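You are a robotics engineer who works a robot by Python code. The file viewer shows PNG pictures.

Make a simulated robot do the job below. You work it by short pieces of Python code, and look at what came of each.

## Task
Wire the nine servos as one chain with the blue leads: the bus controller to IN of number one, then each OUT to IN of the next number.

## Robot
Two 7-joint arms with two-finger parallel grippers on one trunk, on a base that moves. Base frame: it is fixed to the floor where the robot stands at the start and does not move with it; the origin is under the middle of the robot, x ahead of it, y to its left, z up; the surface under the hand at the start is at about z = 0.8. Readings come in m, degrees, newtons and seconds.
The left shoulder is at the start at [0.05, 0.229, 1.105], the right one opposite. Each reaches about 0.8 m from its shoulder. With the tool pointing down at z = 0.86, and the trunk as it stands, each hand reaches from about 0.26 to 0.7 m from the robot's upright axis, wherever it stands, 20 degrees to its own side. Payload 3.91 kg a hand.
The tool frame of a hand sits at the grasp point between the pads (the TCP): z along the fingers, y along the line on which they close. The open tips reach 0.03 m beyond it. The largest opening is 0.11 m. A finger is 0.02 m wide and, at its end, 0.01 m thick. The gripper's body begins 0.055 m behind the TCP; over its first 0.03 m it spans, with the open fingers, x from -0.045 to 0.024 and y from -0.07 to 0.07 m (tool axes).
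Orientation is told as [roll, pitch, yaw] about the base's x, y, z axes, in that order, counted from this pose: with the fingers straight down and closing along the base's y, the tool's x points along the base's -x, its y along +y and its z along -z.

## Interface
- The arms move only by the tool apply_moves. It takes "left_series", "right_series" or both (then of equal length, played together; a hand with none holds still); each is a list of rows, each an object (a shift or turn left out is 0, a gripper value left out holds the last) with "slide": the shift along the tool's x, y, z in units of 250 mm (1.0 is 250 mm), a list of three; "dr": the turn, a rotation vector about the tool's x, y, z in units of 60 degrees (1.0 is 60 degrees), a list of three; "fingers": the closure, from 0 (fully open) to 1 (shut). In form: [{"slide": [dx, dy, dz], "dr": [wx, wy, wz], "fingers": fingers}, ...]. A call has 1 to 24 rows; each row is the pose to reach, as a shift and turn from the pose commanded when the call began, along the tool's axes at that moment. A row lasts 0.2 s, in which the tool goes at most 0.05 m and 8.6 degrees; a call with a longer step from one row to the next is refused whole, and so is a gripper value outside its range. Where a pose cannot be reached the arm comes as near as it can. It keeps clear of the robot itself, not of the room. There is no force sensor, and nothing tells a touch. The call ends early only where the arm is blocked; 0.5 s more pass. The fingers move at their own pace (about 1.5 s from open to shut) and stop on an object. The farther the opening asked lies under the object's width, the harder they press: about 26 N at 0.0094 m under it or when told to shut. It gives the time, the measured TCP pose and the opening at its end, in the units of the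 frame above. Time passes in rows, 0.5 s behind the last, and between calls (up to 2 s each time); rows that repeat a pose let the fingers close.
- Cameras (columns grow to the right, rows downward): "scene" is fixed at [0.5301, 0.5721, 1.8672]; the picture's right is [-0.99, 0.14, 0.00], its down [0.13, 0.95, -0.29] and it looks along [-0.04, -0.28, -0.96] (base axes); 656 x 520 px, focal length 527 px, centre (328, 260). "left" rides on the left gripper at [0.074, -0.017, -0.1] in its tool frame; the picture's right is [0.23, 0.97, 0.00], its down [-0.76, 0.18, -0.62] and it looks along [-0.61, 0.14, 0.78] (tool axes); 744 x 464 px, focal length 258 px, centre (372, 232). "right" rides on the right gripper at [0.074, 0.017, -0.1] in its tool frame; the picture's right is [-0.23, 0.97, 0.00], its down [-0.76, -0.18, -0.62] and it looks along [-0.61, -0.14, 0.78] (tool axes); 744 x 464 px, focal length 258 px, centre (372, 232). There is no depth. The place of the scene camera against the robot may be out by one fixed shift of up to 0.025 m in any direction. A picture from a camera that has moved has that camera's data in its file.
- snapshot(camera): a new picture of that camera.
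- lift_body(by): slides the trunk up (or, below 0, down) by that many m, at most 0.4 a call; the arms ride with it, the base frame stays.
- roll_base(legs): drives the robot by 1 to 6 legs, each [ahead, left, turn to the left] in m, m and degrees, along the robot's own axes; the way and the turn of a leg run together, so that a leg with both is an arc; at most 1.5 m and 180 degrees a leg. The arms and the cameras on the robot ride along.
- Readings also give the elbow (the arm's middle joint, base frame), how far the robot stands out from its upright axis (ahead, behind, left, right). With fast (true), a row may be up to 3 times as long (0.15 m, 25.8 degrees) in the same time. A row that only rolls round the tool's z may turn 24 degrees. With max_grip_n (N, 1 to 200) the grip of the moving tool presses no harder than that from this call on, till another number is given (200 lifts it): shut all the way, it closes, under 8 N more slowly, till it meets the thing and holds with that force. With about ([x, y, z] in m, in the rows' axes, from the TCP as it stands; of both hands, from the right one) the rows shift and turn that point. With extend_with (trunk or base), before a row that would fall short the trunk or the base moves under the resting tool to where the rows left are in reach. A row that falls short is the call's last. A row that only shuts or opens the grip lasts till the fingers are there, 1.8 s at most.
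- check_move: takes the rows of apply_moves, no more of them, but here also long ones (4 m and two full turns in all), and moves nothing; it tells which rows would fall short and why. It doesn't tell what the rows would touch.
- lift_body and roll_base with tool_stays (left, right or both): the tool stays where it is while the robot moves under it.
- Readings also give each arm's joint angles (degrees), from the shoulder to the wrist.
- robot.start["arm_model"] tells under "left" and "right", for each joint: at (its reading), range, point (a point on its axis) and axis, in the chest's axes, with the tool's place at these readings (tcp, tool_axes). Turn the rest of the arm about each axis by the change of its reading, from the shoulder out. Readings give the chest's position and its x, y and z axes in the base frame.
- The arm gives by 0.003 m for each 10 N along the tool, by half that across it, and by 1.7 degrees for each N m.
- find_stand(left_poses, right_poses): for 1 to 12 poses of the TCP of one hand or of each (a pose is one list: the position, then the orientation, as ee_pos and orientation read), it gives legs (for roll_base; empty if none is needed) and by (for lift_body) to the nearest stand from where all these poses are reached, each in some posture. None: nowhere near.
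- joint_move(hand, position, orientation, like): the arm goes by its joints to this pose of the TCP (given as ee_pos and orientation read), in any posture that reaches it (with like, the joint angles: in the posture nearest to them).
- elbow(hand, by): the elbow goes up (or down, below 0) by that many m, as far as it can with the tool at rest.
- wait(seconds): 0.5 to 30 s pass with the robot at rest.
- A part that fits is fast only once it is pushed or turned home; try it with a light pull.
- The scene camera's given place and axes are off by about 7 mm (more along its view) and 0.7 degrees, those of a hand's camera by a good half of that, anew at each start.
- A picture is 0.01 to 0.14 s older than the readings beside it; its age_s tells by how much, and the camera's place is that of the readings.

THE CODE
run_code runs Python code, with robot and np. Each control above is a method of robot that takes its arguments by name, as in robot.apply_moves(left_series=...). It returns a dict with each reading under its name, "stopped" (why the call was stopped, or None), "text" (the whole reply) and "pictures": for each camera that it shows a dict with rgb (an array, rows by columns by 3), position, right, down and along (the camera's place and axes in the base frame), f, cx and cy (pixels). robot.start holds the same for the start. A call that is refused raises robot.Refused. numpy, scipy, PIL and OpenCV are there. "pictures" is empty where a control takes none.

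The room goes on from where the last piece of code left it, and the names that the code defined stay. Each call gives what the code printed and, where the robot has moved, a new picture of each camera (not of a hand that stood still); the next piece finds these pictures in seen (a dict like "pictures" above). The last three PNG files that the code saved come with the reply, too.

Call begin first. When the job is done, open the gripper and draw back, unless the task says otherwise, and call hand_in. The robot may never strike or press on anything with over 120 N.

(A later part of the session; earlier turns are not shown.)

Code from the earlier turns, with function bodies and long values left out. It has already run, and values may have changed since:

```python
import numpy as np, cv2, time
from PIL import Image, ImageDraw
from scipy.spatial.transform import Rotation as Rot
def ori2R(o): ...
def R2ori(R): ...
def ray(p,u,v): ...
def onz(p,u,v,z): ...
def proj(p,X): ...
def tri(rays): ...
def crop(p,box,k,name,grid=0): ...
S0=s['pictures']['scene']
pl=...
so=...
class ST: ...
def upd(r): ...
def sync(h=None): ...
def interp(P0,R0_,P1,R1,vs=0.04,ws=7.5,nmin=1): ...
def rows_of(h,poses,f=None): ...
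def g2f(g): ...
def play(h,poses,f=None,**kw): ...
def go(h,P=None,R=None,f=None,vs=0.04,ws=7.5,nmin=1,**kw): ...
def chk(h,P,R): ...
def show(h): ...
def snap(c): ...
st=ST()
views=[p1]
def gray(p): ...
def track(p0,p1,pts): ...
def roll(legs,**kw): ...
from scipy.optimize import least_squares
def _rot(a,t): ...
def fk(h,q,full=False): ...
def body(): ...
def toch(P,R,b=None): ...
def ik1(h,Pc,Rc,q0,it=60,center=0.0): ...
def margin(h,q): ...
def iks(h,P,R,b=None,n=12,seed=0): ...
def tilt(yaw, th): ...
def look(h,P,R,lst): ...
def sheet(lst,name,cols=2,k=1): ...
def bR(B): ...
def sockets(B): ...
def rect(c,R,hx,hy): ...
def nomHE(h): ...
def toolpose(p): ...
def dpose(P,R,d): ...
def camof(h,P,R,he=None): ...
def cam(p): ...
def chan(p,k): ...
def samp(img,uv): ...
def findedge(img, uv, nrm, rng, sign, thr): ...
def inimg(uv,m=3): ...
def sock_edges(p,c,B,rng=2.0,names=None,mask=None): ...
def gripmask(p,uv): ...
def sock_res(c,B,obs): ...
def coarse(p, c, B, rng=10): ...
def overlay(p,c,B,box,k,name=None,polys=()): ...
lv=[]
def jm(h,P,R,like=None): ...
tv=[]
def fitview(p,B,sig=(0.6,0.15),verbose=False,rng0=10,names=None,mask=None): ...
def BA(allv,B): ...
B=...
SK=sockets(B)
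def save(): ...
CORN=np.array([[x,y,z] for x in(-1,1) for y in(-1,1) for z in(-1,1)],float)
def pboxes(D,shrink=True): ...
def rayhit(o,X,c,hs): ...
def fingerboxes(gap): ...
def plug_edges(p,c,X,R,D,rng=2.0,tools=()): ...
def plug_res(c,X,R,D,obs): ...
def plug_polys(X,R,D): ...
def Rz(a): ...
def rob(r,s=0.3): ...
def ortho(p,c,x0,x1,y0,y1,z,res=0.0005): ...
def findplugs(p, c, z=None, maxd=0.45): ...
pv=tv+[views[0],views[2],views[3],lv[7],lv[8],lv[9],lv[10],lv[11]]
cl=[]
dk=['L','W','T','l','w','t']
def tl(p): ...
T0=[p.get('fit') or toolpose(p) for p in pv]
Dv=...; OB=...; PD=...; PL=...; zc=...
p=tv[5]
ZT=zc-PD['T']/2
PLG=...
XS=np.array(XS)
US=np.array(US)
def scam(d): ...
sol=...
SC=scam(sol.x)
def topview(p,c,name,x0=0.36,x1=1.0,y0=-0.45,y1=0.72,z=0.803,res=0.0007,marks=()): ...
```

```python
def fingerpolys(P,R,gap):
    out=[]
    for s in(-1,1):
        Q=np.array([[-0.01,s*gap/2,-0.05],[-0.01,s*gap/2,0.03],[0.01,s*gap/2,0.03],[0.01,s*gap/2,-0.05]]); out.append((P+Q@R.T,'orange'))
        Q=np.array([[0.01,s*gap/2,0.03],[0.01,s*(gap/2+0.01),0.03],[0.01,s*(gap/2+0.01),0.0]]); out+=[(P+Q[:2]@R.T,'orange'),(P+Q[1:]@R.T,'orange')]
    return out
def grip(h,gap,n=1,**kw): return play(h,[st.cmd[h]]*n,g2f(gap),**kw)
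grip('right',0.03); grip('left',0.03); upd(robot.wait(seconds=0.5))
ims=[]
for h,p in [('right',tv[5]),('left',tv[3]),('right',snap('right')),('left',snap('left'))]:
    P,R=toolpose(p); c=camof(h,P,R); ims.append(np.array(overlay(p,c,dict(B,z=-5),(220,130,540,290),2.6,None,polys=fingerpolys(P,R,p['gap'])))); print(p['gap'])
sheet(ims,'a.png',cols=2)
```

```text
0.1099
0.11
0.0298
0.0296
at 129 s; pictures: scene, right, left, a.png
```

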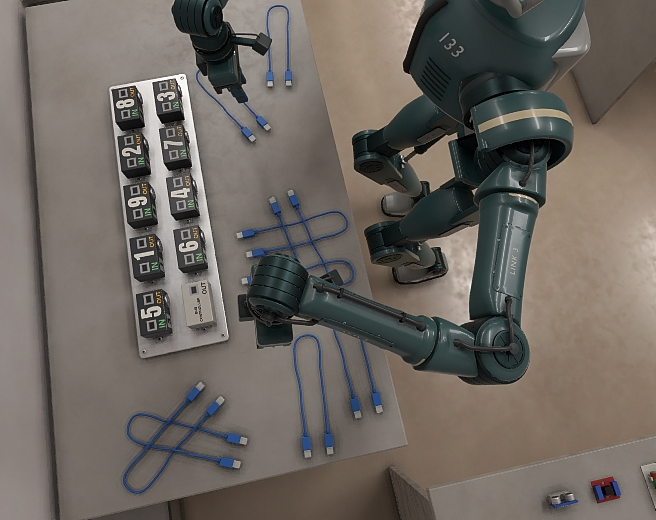

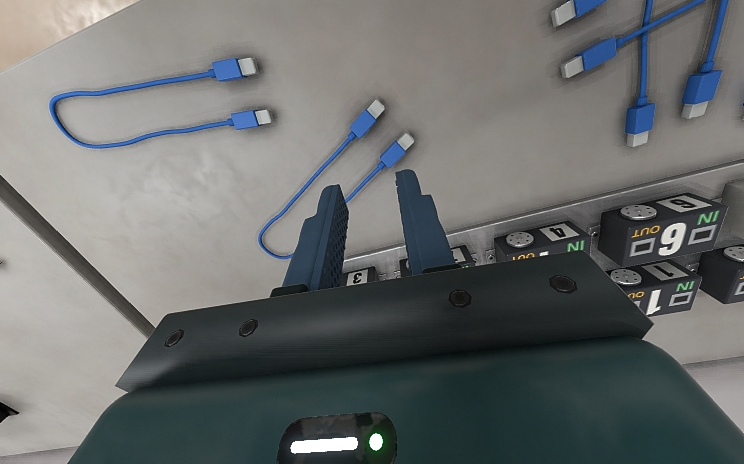

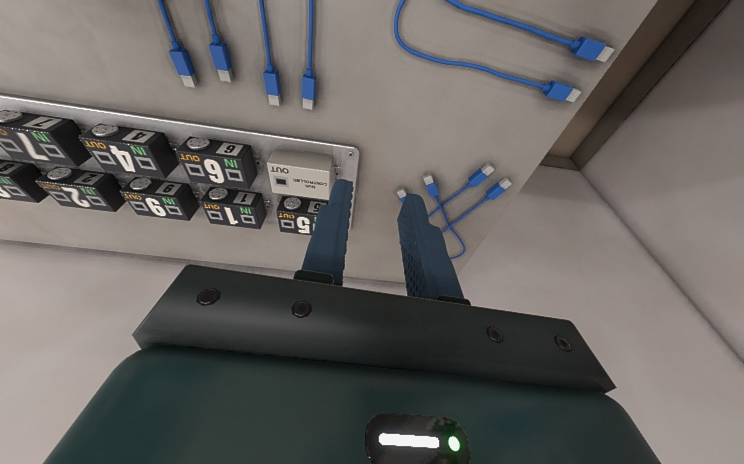

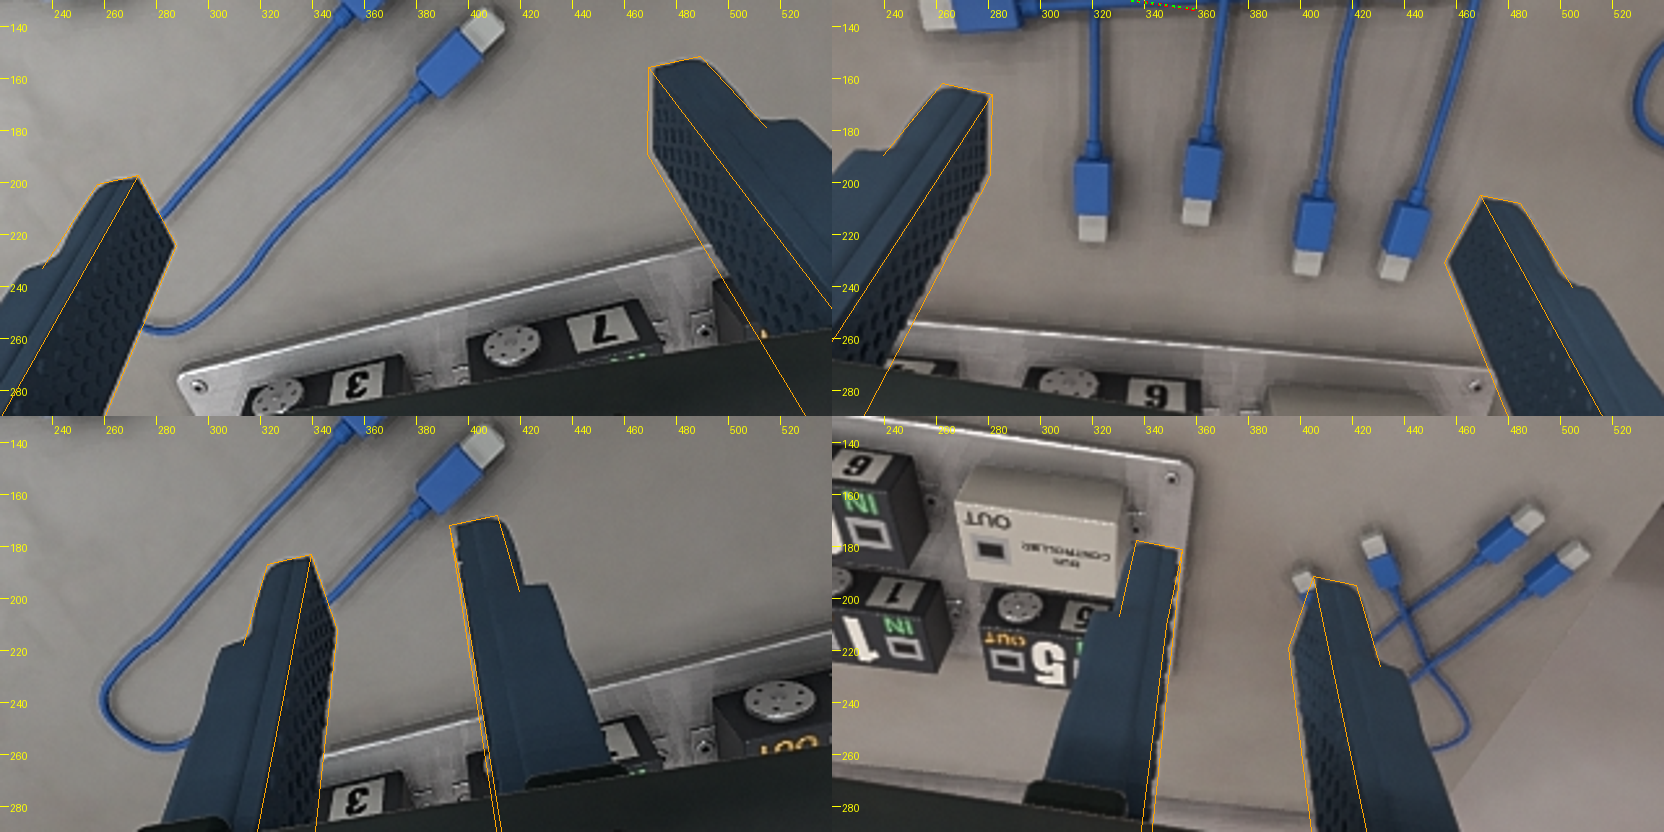

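```python
lib7=r'''
def fitflat(p,X,a,c=None,rngs=(4,2,1.3),tools=None,verbose=True):
    c=cam(p) if c is None else c; z=ZT+PD['T']/2; x=np.array([X[0]*1e3,X[1]*1e3,a],float); tools=tl(p) if tools is None else tools
    for rng in rngs:
        o=plug_edges(p,c,np.array([x[0]*1e-3,x[1]*1e-3,z]),Rz(x[2]),PD,rng,tools)
        if len(o)<8: print('plug not seen',len(o)); return None
        x0=x.copy()
        sol=least_squares(lambda x:np.r_[rob(plug_res(c,np.array([x[0]*1e-3,x[1]*1e-3,z]),Rz(x[2]),PD,o)),(x-x0)*0.05],x); x=sol.x
    X=np.array([x[0]*1e-3,x[1]*1e-3,z]); r=plug_res(c,X,Rz(x[2]),PD,o)
    if verbose: print('plug',X,round(x[2],1),'n',len(o),'rms',r.std().round(2))
    return X,x[2],r.std()
def locate(p,X,a=None,maxd=0.03):
    pls=findplugs(p,cam(p)); pls=[q for q in pls if np.linalg.norm(q[0][:2]-np.array(X)[:2])<maxd]
    if not pls: print('no plug near',X); return None
    q=min(pls,key=lambda q:np.linalg.norm(q[0][:2]-np.array(X)[:2])); return fitflat(p,*q)
def grasp_pose(X,a,th,flip=False,clr=0.0012):
    # th=0: upright grasp; else the fingers lean by th toward the plug's tip, camera on top
    d=Rz(a)[:,0]
    if th==0:
        R=tilt(a+(180 if flip else 0),0); return np.array([X[0],X[1],ZT+0.03+0.002])-d*0.012,R
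    R=tilt(a+180,-th); Lc=np.array([X[0],X[1],ZT+clr])-d*0.0145
    return Lc-R@np.array([-0.01,0,0.03]),R
def nudge(h,dP,dR=None,f=None,**kw):
    P,R=st.cmd[h]; return go(h,P+dP,R if dR is None else dR@R,f=f,**kw)
def towards(h,p,P,R,f=None,**kw):
    Pm,Rm=p.get('fit') or toolpose(p); return nudge(h,P-Pm,R@Rm.T,f,**kw)
def approach(h,X,a,th,flip=False,gap=0.032):
    P,R=grasp_pose(X,a,th,flip)
    for dz in(0.02,0.005,0.0):
        p=snap(h)
        r=fitflat(p,X,a,rngs=(5,2.5,1.3) if dz==0.02 else (2.5,1.3))
        if r is None or r[2]>0.6: raise RuntimeError('bad plug fit')
        X,a,_=r; P,R=grasp_pose(X,a,th,flip); towards(h,p,P+[0,0,dz],R,f=g2f(gap),vs=0.015)
    for k in range(3):
        p=snap(h); r=fitflat(p,X,a,rngs=(2.5,1.3),verbose=False)
        if r is not None and r[2]<0.6: X,a,_=r
        P,R=grasp_pose(X,a,th,flip); e=Rz(a).T@(toolpose(p)[0]-P)*1e3; print('grasp err (along, across, up)',e.round(1))
        if np.abs(e).max()<0.9 or k==2: break
        towards(h,p,P,R)
    return p,X,a
def zoom(p,X,R=None,name='a.png',w=70,k=6,c=None,polys=None):
    c=cam(p) if c is None else c; u,v=proj(c,X).astype(int); box=(u-w,v-int(w*.75),u+w,v+int(w*.75))
    return overlay(p,c,B,box,k,name,polys=(plug_polys(X,R,PD) if R is not None else [])+(polys or []))
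'''
open('lib7.py','w').write(lib7); exec(lib7)
def plg(n): return np.array([*PLG[n][:2],ZT+PD['T']/2]),PLG[n][2]
X,a=plg('B2')
for fl in(False,True):
    P,R=grasp_pose(X,a,0,fl); print(fl,chk('right',P+[0,0,0.05],R)[:200], ik1('right',*toch(P,R),st.q['right']))
```

```text
False every row is in reach (array([ 78.4025,  24.3949, -92.5099,  95.6698,  78.7205, -83.8582, -51.0223]), np.float64(5.4403630088121254e-08))
True every row is in reach (array([ 78.4334,  24.3867, -92.5488,  95.664 ,  78.7456, -83.8302, 128.9845]), np.float64(9.613057524518555e-09))
at 129 s; pictures: scene
```

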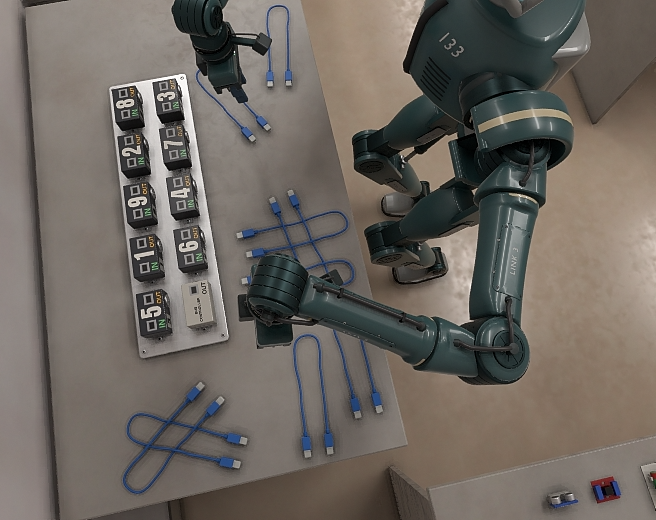

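```python
ims=[]
go('left',[0.50,0.50,1.10],tilt(60,25)); ims.append(snap('left')); show('left')
go('left',[0.42,0.50,1.12],tilt(100,20)); ims.append(snap('left')); show('left')
go('left',[0.42,0.45,1.10],tilt(0,0)); ims.append(snap('left')); show('left')
sheet(ims,'a.png',cols=2)
```

```text
left P [0.5001 0.4991 1.0987] ori [ -0.  -25.1  60.1] err mm [ 0.1 -0.9 -1.3] deg [ 0.09 -0.05  0.1 ] gap 0.0296 q [99.9, 89.3, -69.4, 114.5, 76.2, -114.1, 76.5]
DEVIATION 0.0797 38.68
time: 131.3
left_ee_pos: [0.4973, 0.4996, 1.1007]
left_orientation: [-0.3, -24.6, 61.7]
left_finger_gap: 0.0296
left_joint angles: [99.9, 89.4, -69.2, 114.5, 76.6, -114.7, 77.9]
left_elbow: [0.2172, 0.5394, 1.1302]
left hand out of reach, approached as far as the arm can: row 1 (row 1: joint 6 at its end (1 is at the shoulder); short by 0.011 m and 5.0 degrees)
right_ee_pos: [0.6194, -0.0509, 0.9705]
right_orientation: [0.0, 9.9, 0.1]
right_finger_gap: 0.0298
right_joint angles: [89.7, 18.4, -82.6, 81.6, 97.6, -101.6, 64.7]
right_elbow: [0.4989, -0.3094, 1.1205]
left joints allow a turn about the tool's z of: [250.0, -90.0]
trunk travel left (down, up): [-0.336, 0.167]
robot x, y, heading: [0.1453, 0.0036, -0.0]
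stands out: [0.553, 0.295, 0.598, 0.372]
chest position: [0.1498, 0.0001, 1.1178]
chest axes: [[1.0, 0.0023, 0.0002], [-0.0023, 1.0, -0.0001], [-0.0002, 0.0001, 1.0]]
Traceback (most recent call last):
  File "code28", line 4, in <module>
    go('left',[0.42,0.50,1.12],tilt(100,20)); ims.append(snap('left')); show('left')
    ~~^^^^^^^^^^^^^^^^^^^^^^^^^^^^^^^^^^^^^^
RuntimeError: move failed
at 131 s; pictures: scene, left
```

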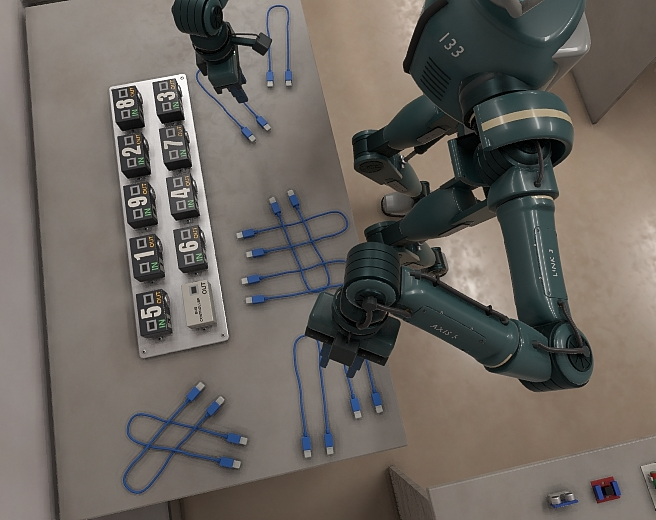

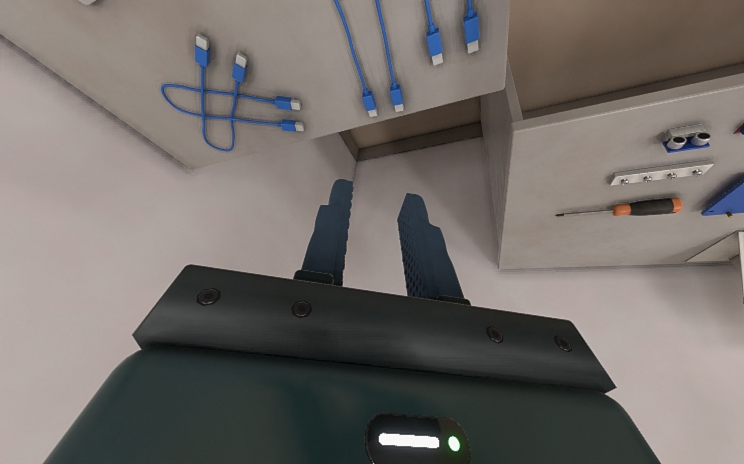

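```python
lib8=r'''
def path(h,wps,vs=0.04,ws=7.5):
    P0,Rc=st.cmd[h]; out=[]
    for P,R in wps:
        P=P0 if P is None else np.array(P,float); R=Rc if R is None else R
        out+=interp(P0,Rc,P,R,vs,ws); P0,Rc=P,R
    return out
def test(h,poses):
    k=max(1,int(np.ceil(len(poses)/24))); sub=poses[::-1][::k][::-1]
    t=robot.check_move(**{h+'_series':rows_of(h,sub)})['text']; return t
def mv(h,wps,f=None,vs=0.04,ws=7.5,**kw):
    ps=path(h,wps,vs,ws); t=test(h,ps)
    if 'every row' not in t: raise RuntimeError('not reachable: '+t)
    r=play(h,ps,f,**kw); show(h); return r
def lift(by,**kw):
    r=upd(robot.lift_body(by=by,**kw)); sync(); return r
def simq(h,poses,b=None,q=None):
    q=np.array(st.q[h] if q is None else q,float); worst=999; emax=0
    for P,R in poses:
        q,e=ik1(h,*toch(P,R,b),q,it=16,center=0.5); worst=min(worst,margin(h,q)); emax=max(emax,e)
    return round(worst),round(emax,4),q.round()
def top(name='a.png',**kw):
    p=snap('scene'); topview(p,SC,name,**kw); return p
'''
open('lib8.py','w').write(lib8); exec(lib8)
mv('left',[([0.50,0.38,1.05],tilt(0,25))])
mv('right',[([0.55,-0.10,1.0],tilt(0,15))])
lift(0.07); r=roll([[0.0,0.33,0]]); print(r['text'])
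```

```text
left P [0.5007 0.3807 1.0474] ori [  0.3 -25.1  -0.3] err mm [ 0.7  0.7 -2.6] deg [ 0.27 -0.1  -0.17] gap 0.0296 q [94.4, 96.2, -70.7, 131.7, 90.8, -87.6, 35.4]
right P [ 0.5512 -0.1002  1.    ] ori [ -0.1 -15.    0.1] err mm [ 1.2 -0.2  0. ] deg [-0.1  -0.    0.07] gap 0.0298 q [93.9, 36.0, -81.1, 121.2, 83.5, -96.7, 84.1]
time: 140.6
left_ee_pos: [0.4947, 0.7106, 1.1189]
left_orientation: [0.2, -25.0, 0.2]
left_finger_gap: 0.0296
left_joint angles: [95.7, 95.8, -71.3, 131.5, 91.0, -88.3, 35.7]
left_elbow: [0.1781, 0.8688, 1.1918]
right_ee_pos: [0.5497, 0.2293, 1.069]
right_orientation: [-0.1, -15.1, 0.4]
right_finger_gap: 0.0298
right_joint angles: [95.0, 36.1, -81.8, 121.0, 84.1, -96.1, 83.9]
right_elbow: [0.4596, -0.0653, 1.2111]
trunk travel left (down, up): [-0.405, 0.098]
robot x, y, heading: [0.1501, 0.3269, 0.5]
stands out: [0.43, 0.295, 0.602, 0.458]
chest position: [0.1461, 0.329, 1.186]
chest axes: [[1.0, 0.0078, 0.0], [-0.0078, 1.0, 0.0006], [0.0, -0.0006, 1.0]]
at 141 s; pictures: scene, right, left
```

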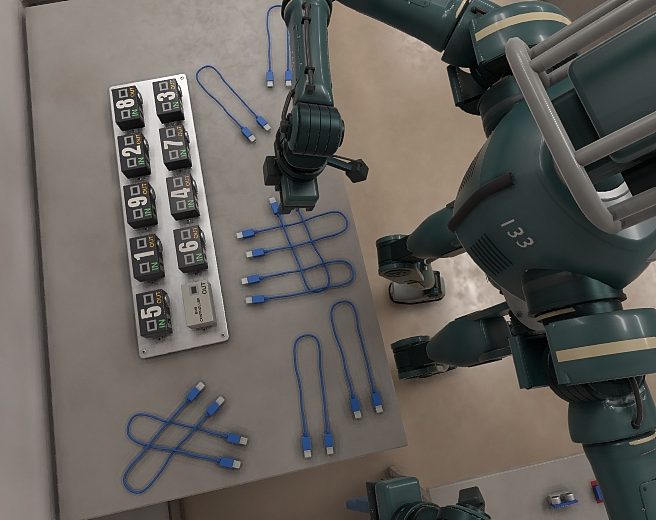

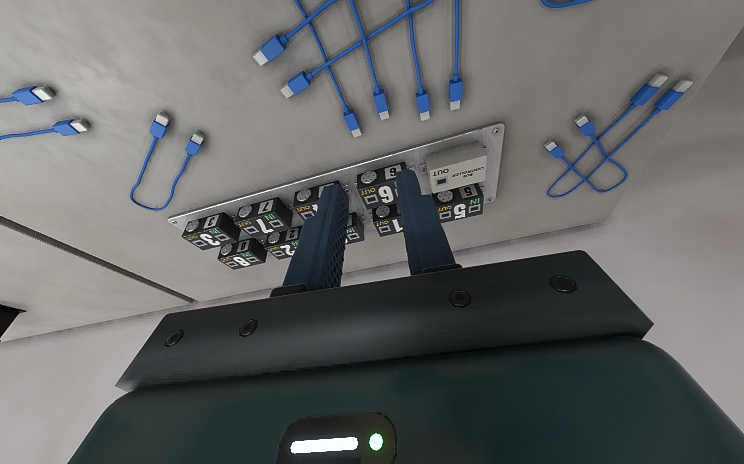

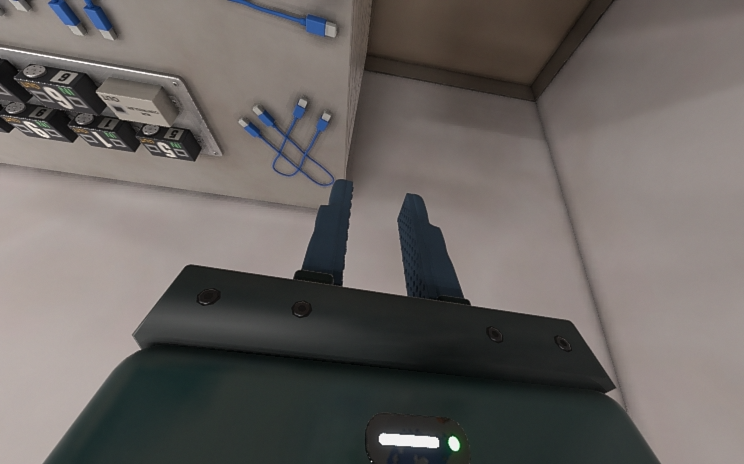

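```python
TH=57
X,a=plg('G1'); P,R=grasp_pose(X,a,TH)
print(P,R2ori(R))
w=[([0.57,0.42,1.0],tilt(-90,0)),(P+[0,0,0.06],R)]
print(simq('right',path('right',w))); print(test('right',path('right',w+[(P,R)])))
for m,q,e in iks('right',P,R,n=16)[:5]: print('   ',round(m),q.round(),e.round(2))
```

```text
[0.5704 0.5998 0.8265] [  0.      57.     -90.1034]
(0, np.float64(0.0001), array([ 49., -10., -70.,  64.,  73., -42., 142.]))
every row is in reach
    11 [ 49. -12. -79.  53. -92.  33. -51.] [ 0.28 -0.15 -0.19]
    11 [ 49. -12. -79.  53.  87. -33. 129.] [ 0.28 -0.15 -0.19]
    11 [  63.  -12. -103.   53.  -58.   20.  -58.] [ 0.31 -0.15 -0.14]
    9 [  68.  -14. -114.   53.  -34.   16.  -72.] [ 0.32 -0.14 -0.12]
    9 [ 42. -14. -65.  53.  74. -41. 127.] [ 0.25 -0.14 -0.22]
at 141 s; pictures: scene
```

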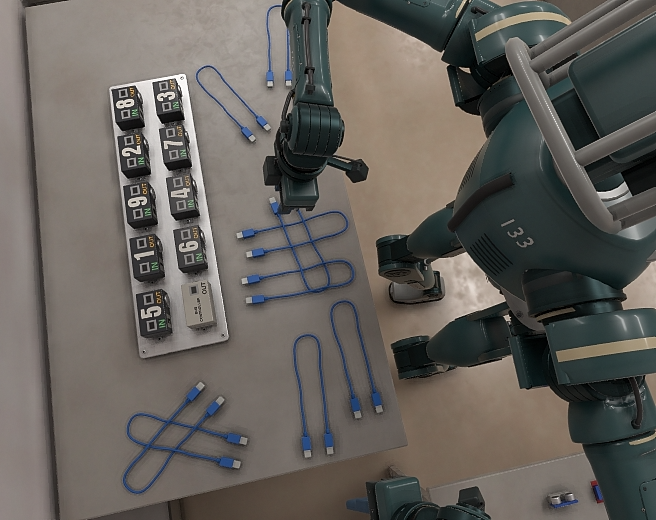

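```python
mv('right',w,f=g2f(0.032))
p=snap('right'); X,a,_=locate(p,X); zoom(p,X,Rz(a))
```

```text
right P [0.5701 0.6009 0.887 ] ori [ -0.4  57.  -90.7] err mm [-0.3  1.1  0.5] deg [ 0.    0.22 -0.26] gap 0.0323 q [53.8, -8.8, -76.8, 63.1, 79.9, -37.6, 143.7]
plug [0.5711 0.6352 0.8068] 90.1 n 48 rms 0.18
at 146 s; pictures: scene, right, a.png
```

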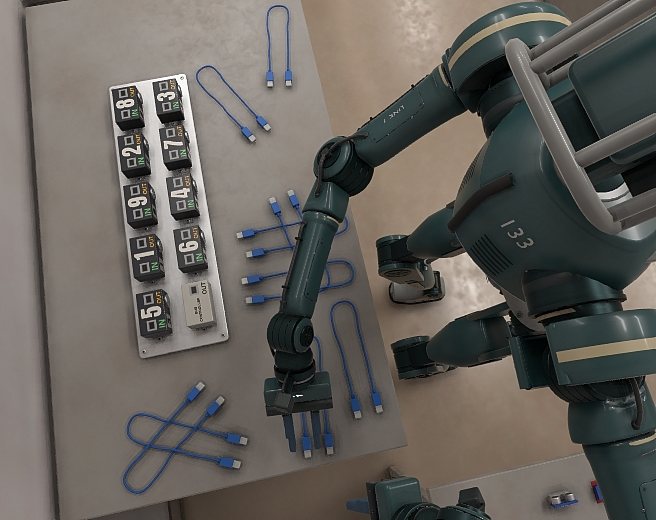

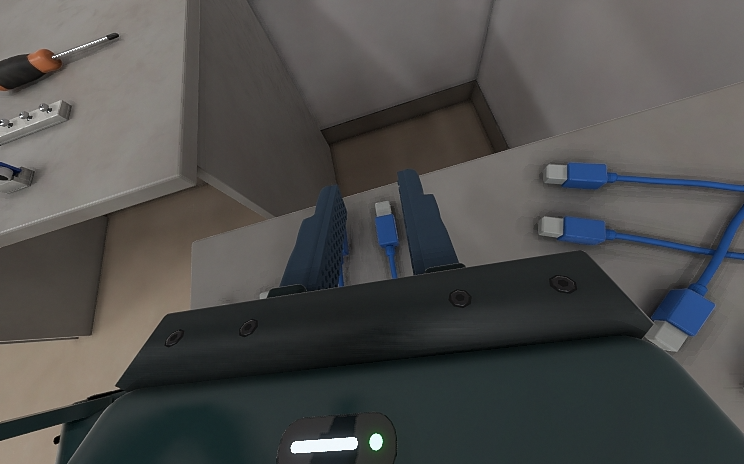

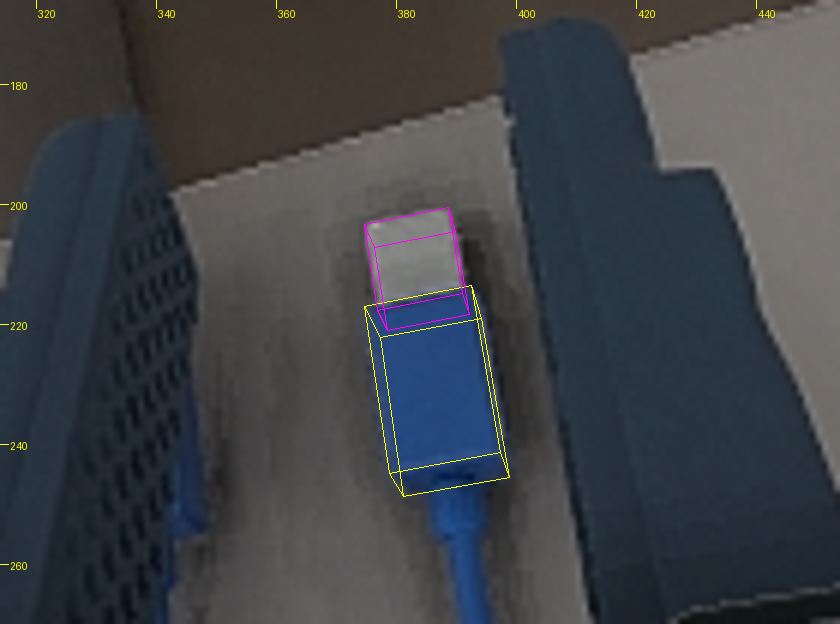

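```python
p,X,a=approach('right',X,a,TH); show('right'); zoom(p,X,Rz(a))
```

```text
plug [0.5711 0.6352 0.8068] 90.1 n 48 rms 0.18
plug [0.571  0.6349 0.8068] 90.3 n 53 rms 0.17
plug [0.5711 0.6343 0.8068] 90.0 n 55 rms 0.3
grasp err (along, across, up) [1.1 0.1 0.4]
grasp err (along, across, up) [-1.1  1.2  1. ]
grasp err (along, across, up) [-0.3 -0.5 -0.6]
right P [0.5717 0.6006 0.8263] ori [ -0.4  57.1 -90.1] err mm [0.6 1.6 1.1] deg [-0.02  0.22  0.25] gap 0.0323 q [47.5, -12.4, -74.2, 51.5, 85.5, -36.0, 126.9]
at 149 s; pictures: scene, right, a.png
```

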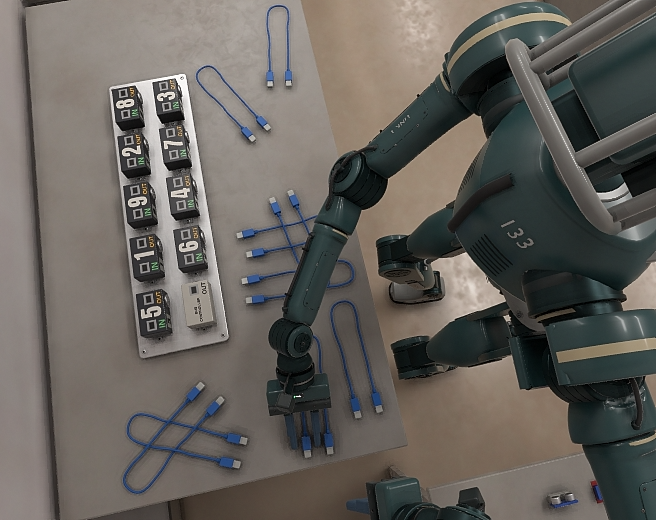

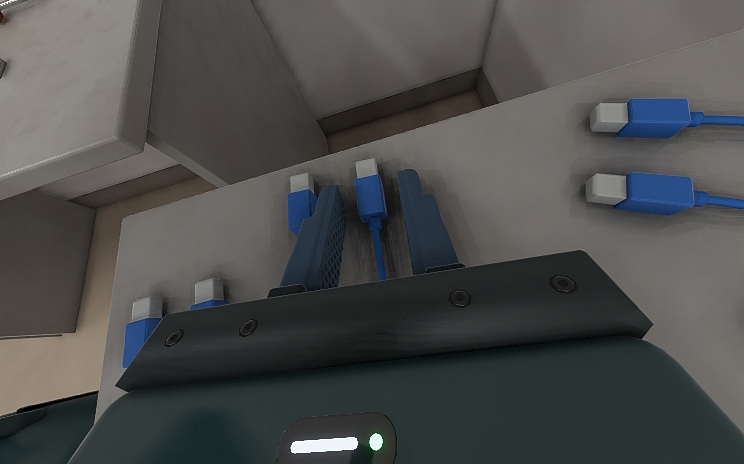

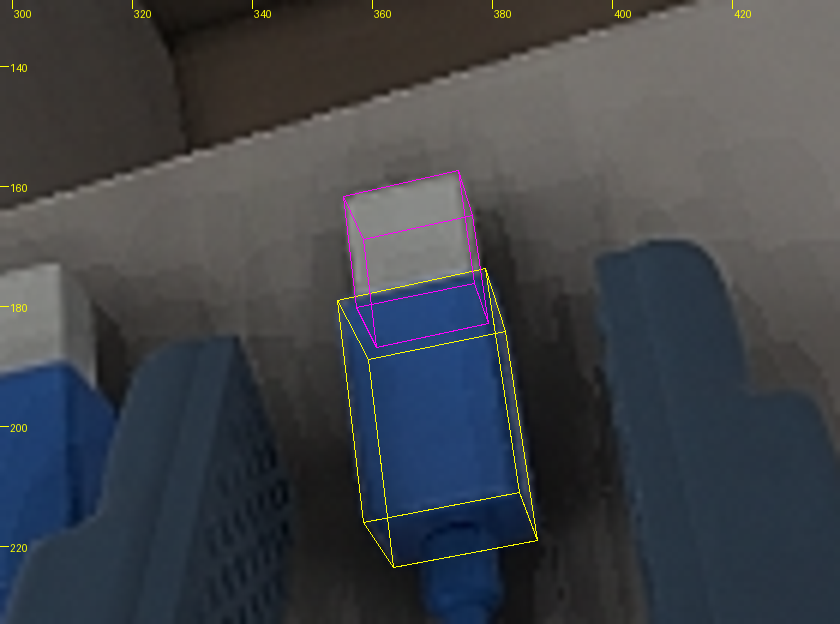

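```python
lib9=r'''
INH={}
def fithand(p,Xh,Rh,sig=(0.5,0.5,0.3,1.5,1.0,2.0),rngs=(3,1.5,1.2),verbose=True):
    # pose of the held plug in the tool frame; sig: along, across, thickness (mm), roll, pitch, yaw (deg), plug axes
    h=p['hand']; c=camof(h,np.zeros(3),np.eye(3)); d=np.zeros(6); tools=[(np.zeros(3),np.eye(3),p['gap'])]
    ps=lambda d:(Xh+Rh@d[:3]*1e-3,Rh@Rot.from_rotvec(np.radians(d[3:])).as_matrix())
    for rng in rngs:
        o=plug_edges(p,c,*ps(d),PD,rng,tools)
        if len(o)<6: print('held plug not seen'); return None
        d=least_squares(lambda d:np.r_[rob(plug_res(c,*ps(d),PD,o))/0.4,d/np.array(sig)],d).x
    r=plug_res(c,*ps(d),PD,o)
    if verbose: print('in hand d',d.round(2),'n',len(o),'rms',r.std().round(2))
    return (*ps(d),d,r.std())
def close(h,X,a):
    play(h,[st.cmd[h]],1.0); p=snap(h); print('gap',st.gap[h])
    r=fitflat(p,X,a,rngs=(3,1.5,1.2)); 
    if r is not None: X,a,_=r
    P,R=toolpose(p); INH[h]=(R.T@(X-P),R.T@Rz(a)); print('in tool',INH[h][0]*1e3,INH[h][1][:,0]); st.ref[h]=p
    return p
def inhand_view(p,name='a.png',w=45,k=9):
    h=p['hand']; P,R=p.get('fit') or toolpose(p); return zoom(p,P+R@INH[h][0],R@INH[h][1],name,w,k)
def side(ims,name):
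    W=sum(i.width for i in ims);H=max(i.height for i in ims); S=Image.new('RGB',(W,H)); x=0
    for i in ims: S.paste(i,(x,0)); x+=i.width
    S.save(name)
'''
open('lib9.py','w').write(lib9); exec(lib9); st.ref={}
p=close('right',X,a); i1=inhand_view(p,None)
nudge('right',np.array([0,0,0.03]),vs=0.01); p2=snap('right'); fithand(p2,*INH['right']); i2=inhand_view(p2,None); side([i1,i2],'a.png'); show('right')
```

```text
gap 0.014
plug [0.5723 0.6353 0.8068] 89.9 n 29 rms 0.19
in tool [ 2.7474  0.3851 39.4185] [0.5434 0.0051 0.8395]
in hand d [-0.   -0.03  0.01 -1.09  0.3  -0.24] n 30 rms 0.14
right P [0.5703 0.5999 0.8544] ori [ -0.4  57.  -90.2] err mm [-0.8  0.9 -0.8] deg [-0.12  0.22  0.15] gap 0.014 q [51.0, -10.1, -76.6, 57.9, 83.4, -36.4, 135.6]
at 151 s; pictures: scene, right, a.png
```

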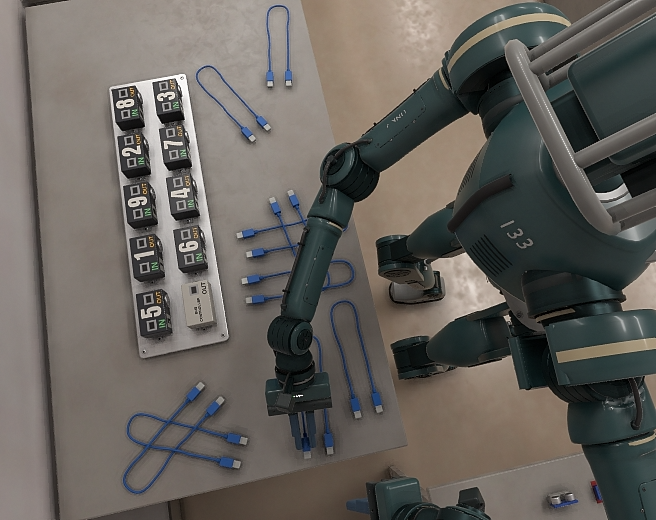

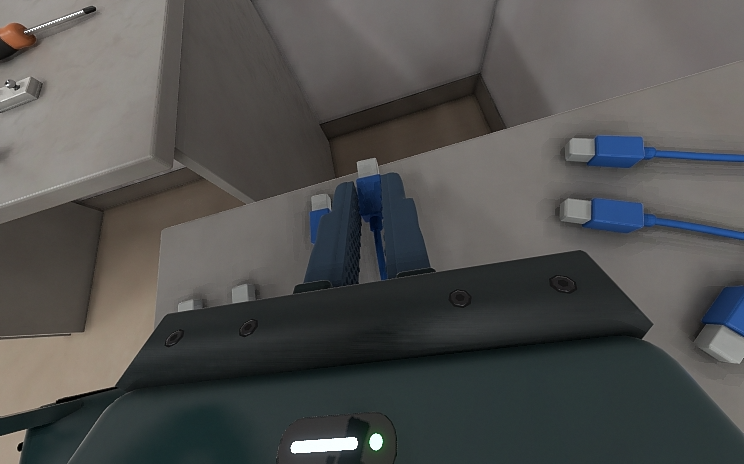

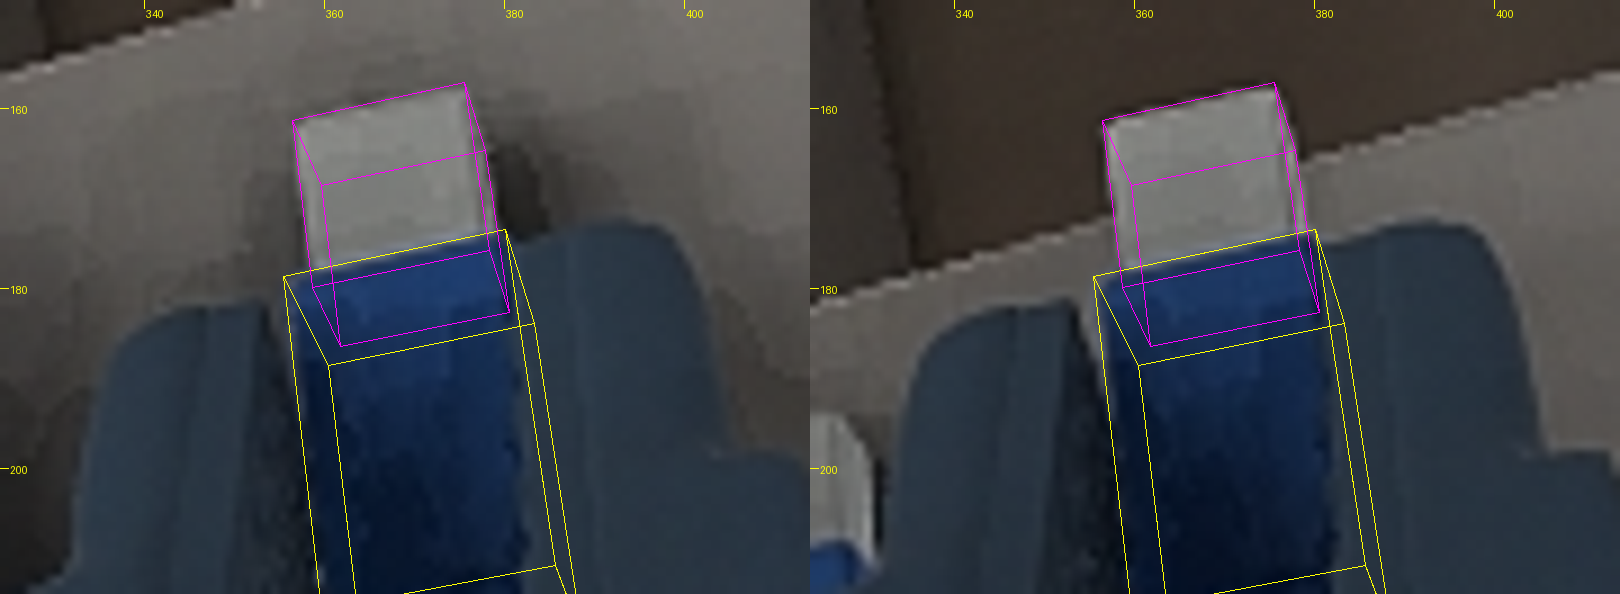

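```python
lib10=r'''
def plugR(yaw=0):
    # plug tip down; its camera-side face looks back toward the hand, which reaches along board yaw + yaw
    z=-Rz(B['yaw']+yaw)[:,0]; x=np.array([0,0,-1.]); return np.array([x,np.cross(z,x),z]).T
def toolfor(h,X,Rp):
    Xh,Rh=INH[h]; R=Rp@Rh.T; return np.array(X)-R@Xh,R
def inspose(h,n,hgt,yaw=0,off=(0,0)):
    # hgt: height of the plug's tip over the socket's mouth
    return toolfor(h,SK[n]+np.array([0,0,hgt+PD['l']])+bR(B)@np.array([off[0],off[1],0]),plugR(yaw))
def plugpose(h):
    P,R=st.cmd[h]; return P+R@INH[h][0],R@INH[h][1]
def plugpath(h,wps,vs=0.03,ws=7):
    X0,Rp0=plugpose(h); out=[]
    for X,Rp in wps:
        X=X0 if X is None else np.array(X,float); Rp=Rp0 if Rp is None else Rp
        out+=[toolfor(h,*q) for q in interp(X0,Rp0,X,Rp,vs,ws)]; X0,Rp0=X,Rp
    return out
def carry(h,wps,vs=0.03,ws=7,**kw):
    ps=plugpath(h,wps,vs,ws); t=test(h,ps)
    if 'every row' not in t: raise RuntimeError('not reachable: '+t)
    r=play(h,ps,**kw); show(h); return r
'''
open('lib10.py','w').write(lib10); exec(lib10)
w=[([0.59,0.60,0.90],None),([0.68,0.45,0.96],plugR(0)),(SK['1i']+[0,0,0.08],None),(SK['1i'],None)]
print(test('right',plugpath('right',w)))
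carry('right',w[:2])
```

```text
every row is in reach
right P [0.6623 0.4513 0.9945] ori [ -0.3 -33.1   4.8] err mm [ 1.3  3.  -0.1] deg [ 0.06 -0.18  0.07] gap 0.014 q [93.1, -5.3, -100.0, 78.4, 61.7, -76.2, 85.7]
at 157 s; pictures: scene, right
```

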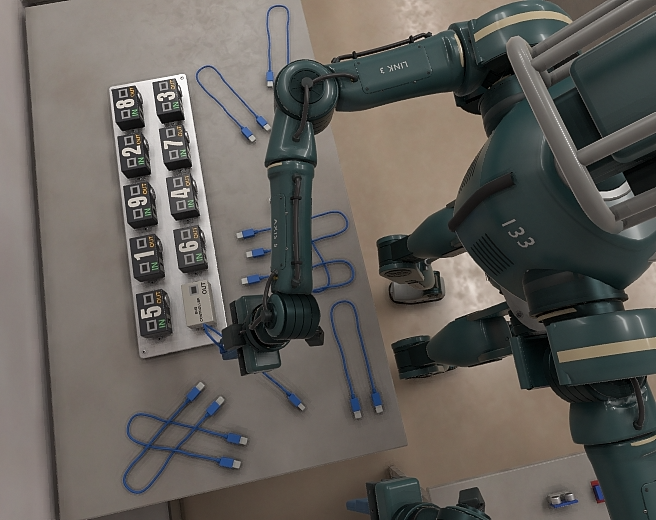

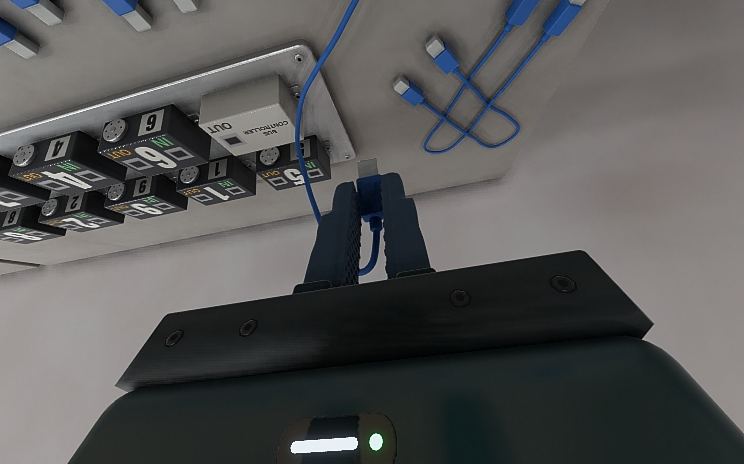

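```python
mv('left',[([0.70,0.66,0.99],tilt(-90,35))],f=0.0)
pl_=snap('left'); P,R=st.meas['right']; Xp,Rp=P+R@INH['right'][0],R@INH['right'][1]
zoom(pl_,Xp,Rp,w=110,k=5)
```

```text
left P [0.6997 0.6607 0.9897] ori [ -0.1 -34.9 -90.3] err mm [-0.3  0.7 -0.3] deg [ 0.1   0.08 -0.36] gap 0.1099 q [78.9, 50.9, -78.3, 59.5, 117.2, -85.2, -84.7]
at 160 s; pictures: scene, left, a.png
```

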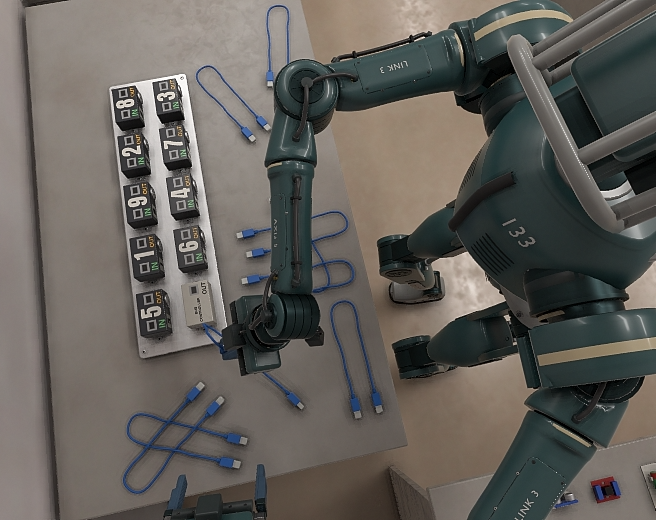

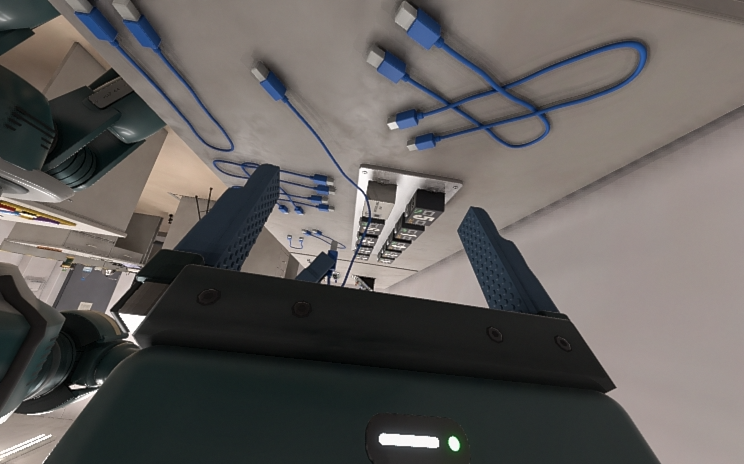

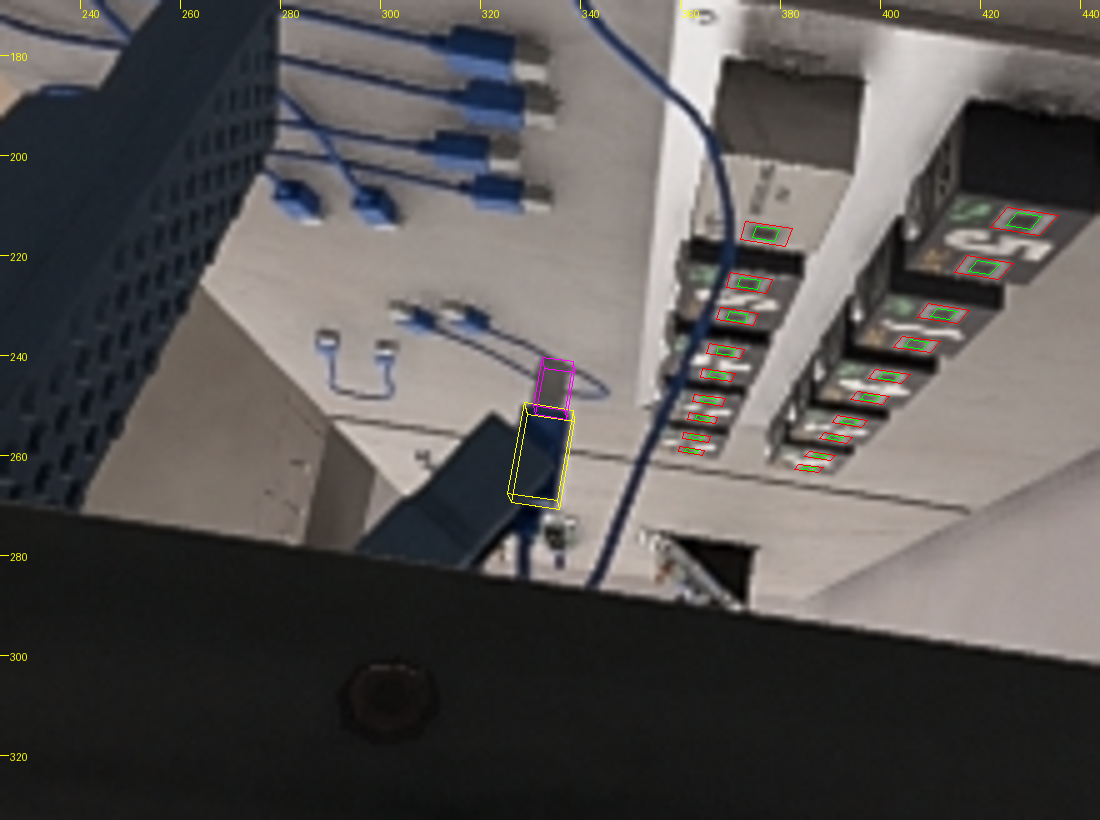

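```python
carry('right',[(SK['1i']+[0,0,0.09],plugR(0)),(SK['1i']+[0,0,0.03+PD['l']],None)])
p=snap('right'); fitview(p,B,sig=(0.45,0.06),verbose=True,rng0=2); fithand(p,*INH['right'])
inhand_view(p,'a.png',w=110,k=5)
```

```text
right P [0.8289 0.2582 0.9252] ori [ -0.3 -33.1   4.7] err mm [2.1 2.8 1.9] deg [ 0.06 -0.18 -0.03] gap 0.014 q [83.5, 11.9, -100.3, 55.9, 64.8, -53.5, 51.7]
right n 363 rms 0.26 d [-0.59 -0.37 -0.51  0.01 -0.01  0.01] shift 0 1 sd [0.07 0.06 0.04]
in hand d [ 0.05 -0.01  0.02 -0.66  0.26 -0.38] n 22 rms 0.43
at 163 s; pictures: scene, right, a.png
```

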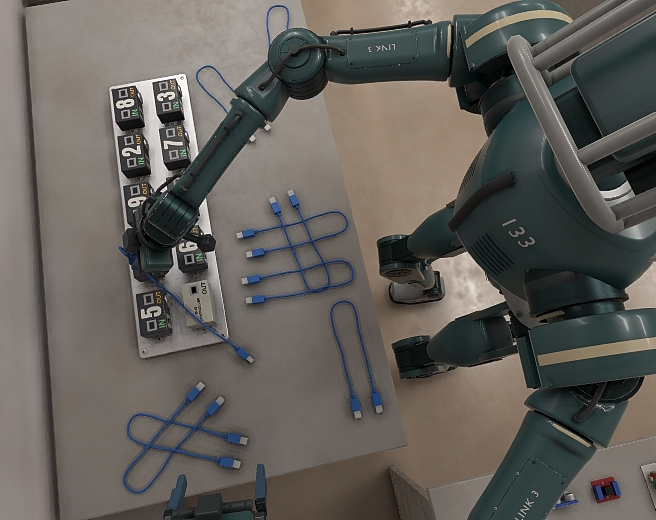

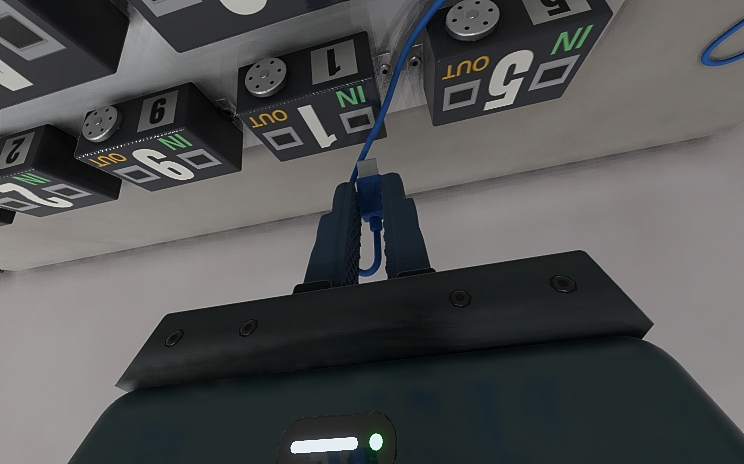

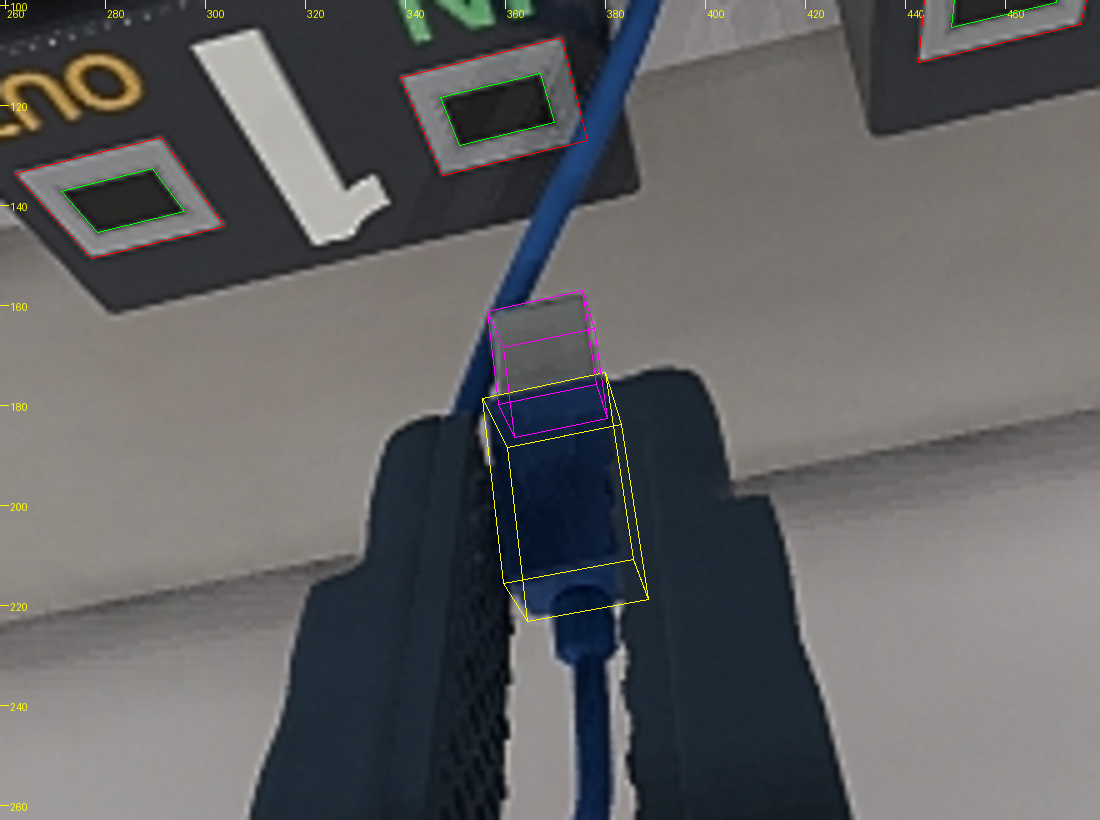

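```python
lib11=r'''
def plugmask(p):
    c=camof(p['hand'],np.zeros(3),np.eye(3)); Xh,Rh=INH[p['hand']]; M=np.zeros((464,744),np.uint8)
    for ct,hs in pboxes(PD,False):
        cv2.fillConvexPoly(M,cv2.convexHull(np.round(proj(c,Xh+(ct+CORN*hs)@Rh.T)).astype(np.int32)),1)
    M=cv2.dilate(M,np.ones((7,7),np.uint8))
    return lambda uv:M[np.clip(uv[:,1].astype(int),0,463),np.clip(uv[:,0].astype(int),0,743)]>0
def measure(h,n,yaw=0,verbose=True,tag=''):
    p=snap(h); d=fitview(p,B,sig=(0.45,0.06),rng0=0,mask=plugmask(p))
    P,R=p.get('fit') or toolpose(p); Xh,Rh=INH[h]; tip=P+R@(Xh+Rh[:,0]*PD['l'])
    e=bR(B).T@(tip-SK[n])*1e3; ea=bR(B).T@Rot.from_matrix(R@Rh@plugR(yaw).T).as_rotvec(degrees=True)
    p['e']=e;p['ea']=ea
    if verbose: print(tag,n,'tip mm',e.round(2),'deg',ea.round(1),'n',len(p.get('obs',[])),'d',None if d is None else d[:3].round(1))
    return p
def align(h,n,hgt,yaw=0,tol=0.45,N=6):
    for k in range(N):
        p=measure(h,n,yaw); e=p['e']
        if np.abs(e[:2]).max()<tol and abs(e[2]-hgt*1e3)<1.2 and np.abs(p['ea']).max()<0.7: break
        if k<N-1: towards(h,p,*inspose(h,n,hgt,yaw),vs=0.012)
    return p
def observe(o,h,p,name='b.png',w=45,k=10,fit=True):
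    q=snap(o); fitview(q,B,sig=(0.45,0.06),rng0=0,verbose=True)
    P,R=p.get('fit') or toolpose(p); Xh,Rh=INH[h]; X,Rp=P+R@Xh,R@Rh; c=cam(q)
    if fit:
        d=np.zeros(6); ps=lambda d:(X+Rp@d[:3]*1e-3,Rp@Rot.from_rotvec(np.radians(d[3:])).as_matrix())
        for rng in(2,1.2):
            ob=plug_edges(q,c,*ps(d),PD,rng,tl(q)+[(P,R,p['gap'])])
            if len(ob)<4: break
            d=least_squares(lambda d:np.r_[rob(plug_res(c,*ps(d),PD,ob))/0.4,d/np.array([1,.3,1,.5,2,.5])],d).x
        print('side view d',d.round(2),len(ob))
    return q,zoom(q,X,Rp,name,w,k)
'''
open('lib11.py','w').write(lib11); exec(lib11)
mv('left',[([0.80,0.50,0.95],tilt(-75,35))])
p=align('right','1i',0.005); inhand_view(p,'a.png',w=60,k=8)
q,_=observe('left','right',p)
```

```text
left P [0.8019 0.5016 0.9487] ori [ -0.4 -35.  -74.7] err mm [ 1.9  1.6 -1.3] deg [-0.09  0.32  0.07] gap 0.1099 q [77.8, 22.8, -79.2, 38.5, 110.6, -69.4, -67.6]
 1i tip mm [ 1.48  1.02 30.89] deg [ 0.  -0.1 -0. ] n 360 d [-0.1 -1.1 -0.6]
 1i tip mm [-0.24 -0.35  3.81] deg [ 0.  -0.2 -0.1] n 386 d [-1.3 -0.5 -0. ]
left n 42 rms 0.22 d [-0.48 -0.13 -0.11  0.    0.02 -0.02] shift 0 0 sd [0.24 0.39 0.27]
side view d [-0.17  0.01 -0.03 -0.03 -0.33  0.02] 5
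at 166 s; pictures: scene, right, left, a.png, b.png
```

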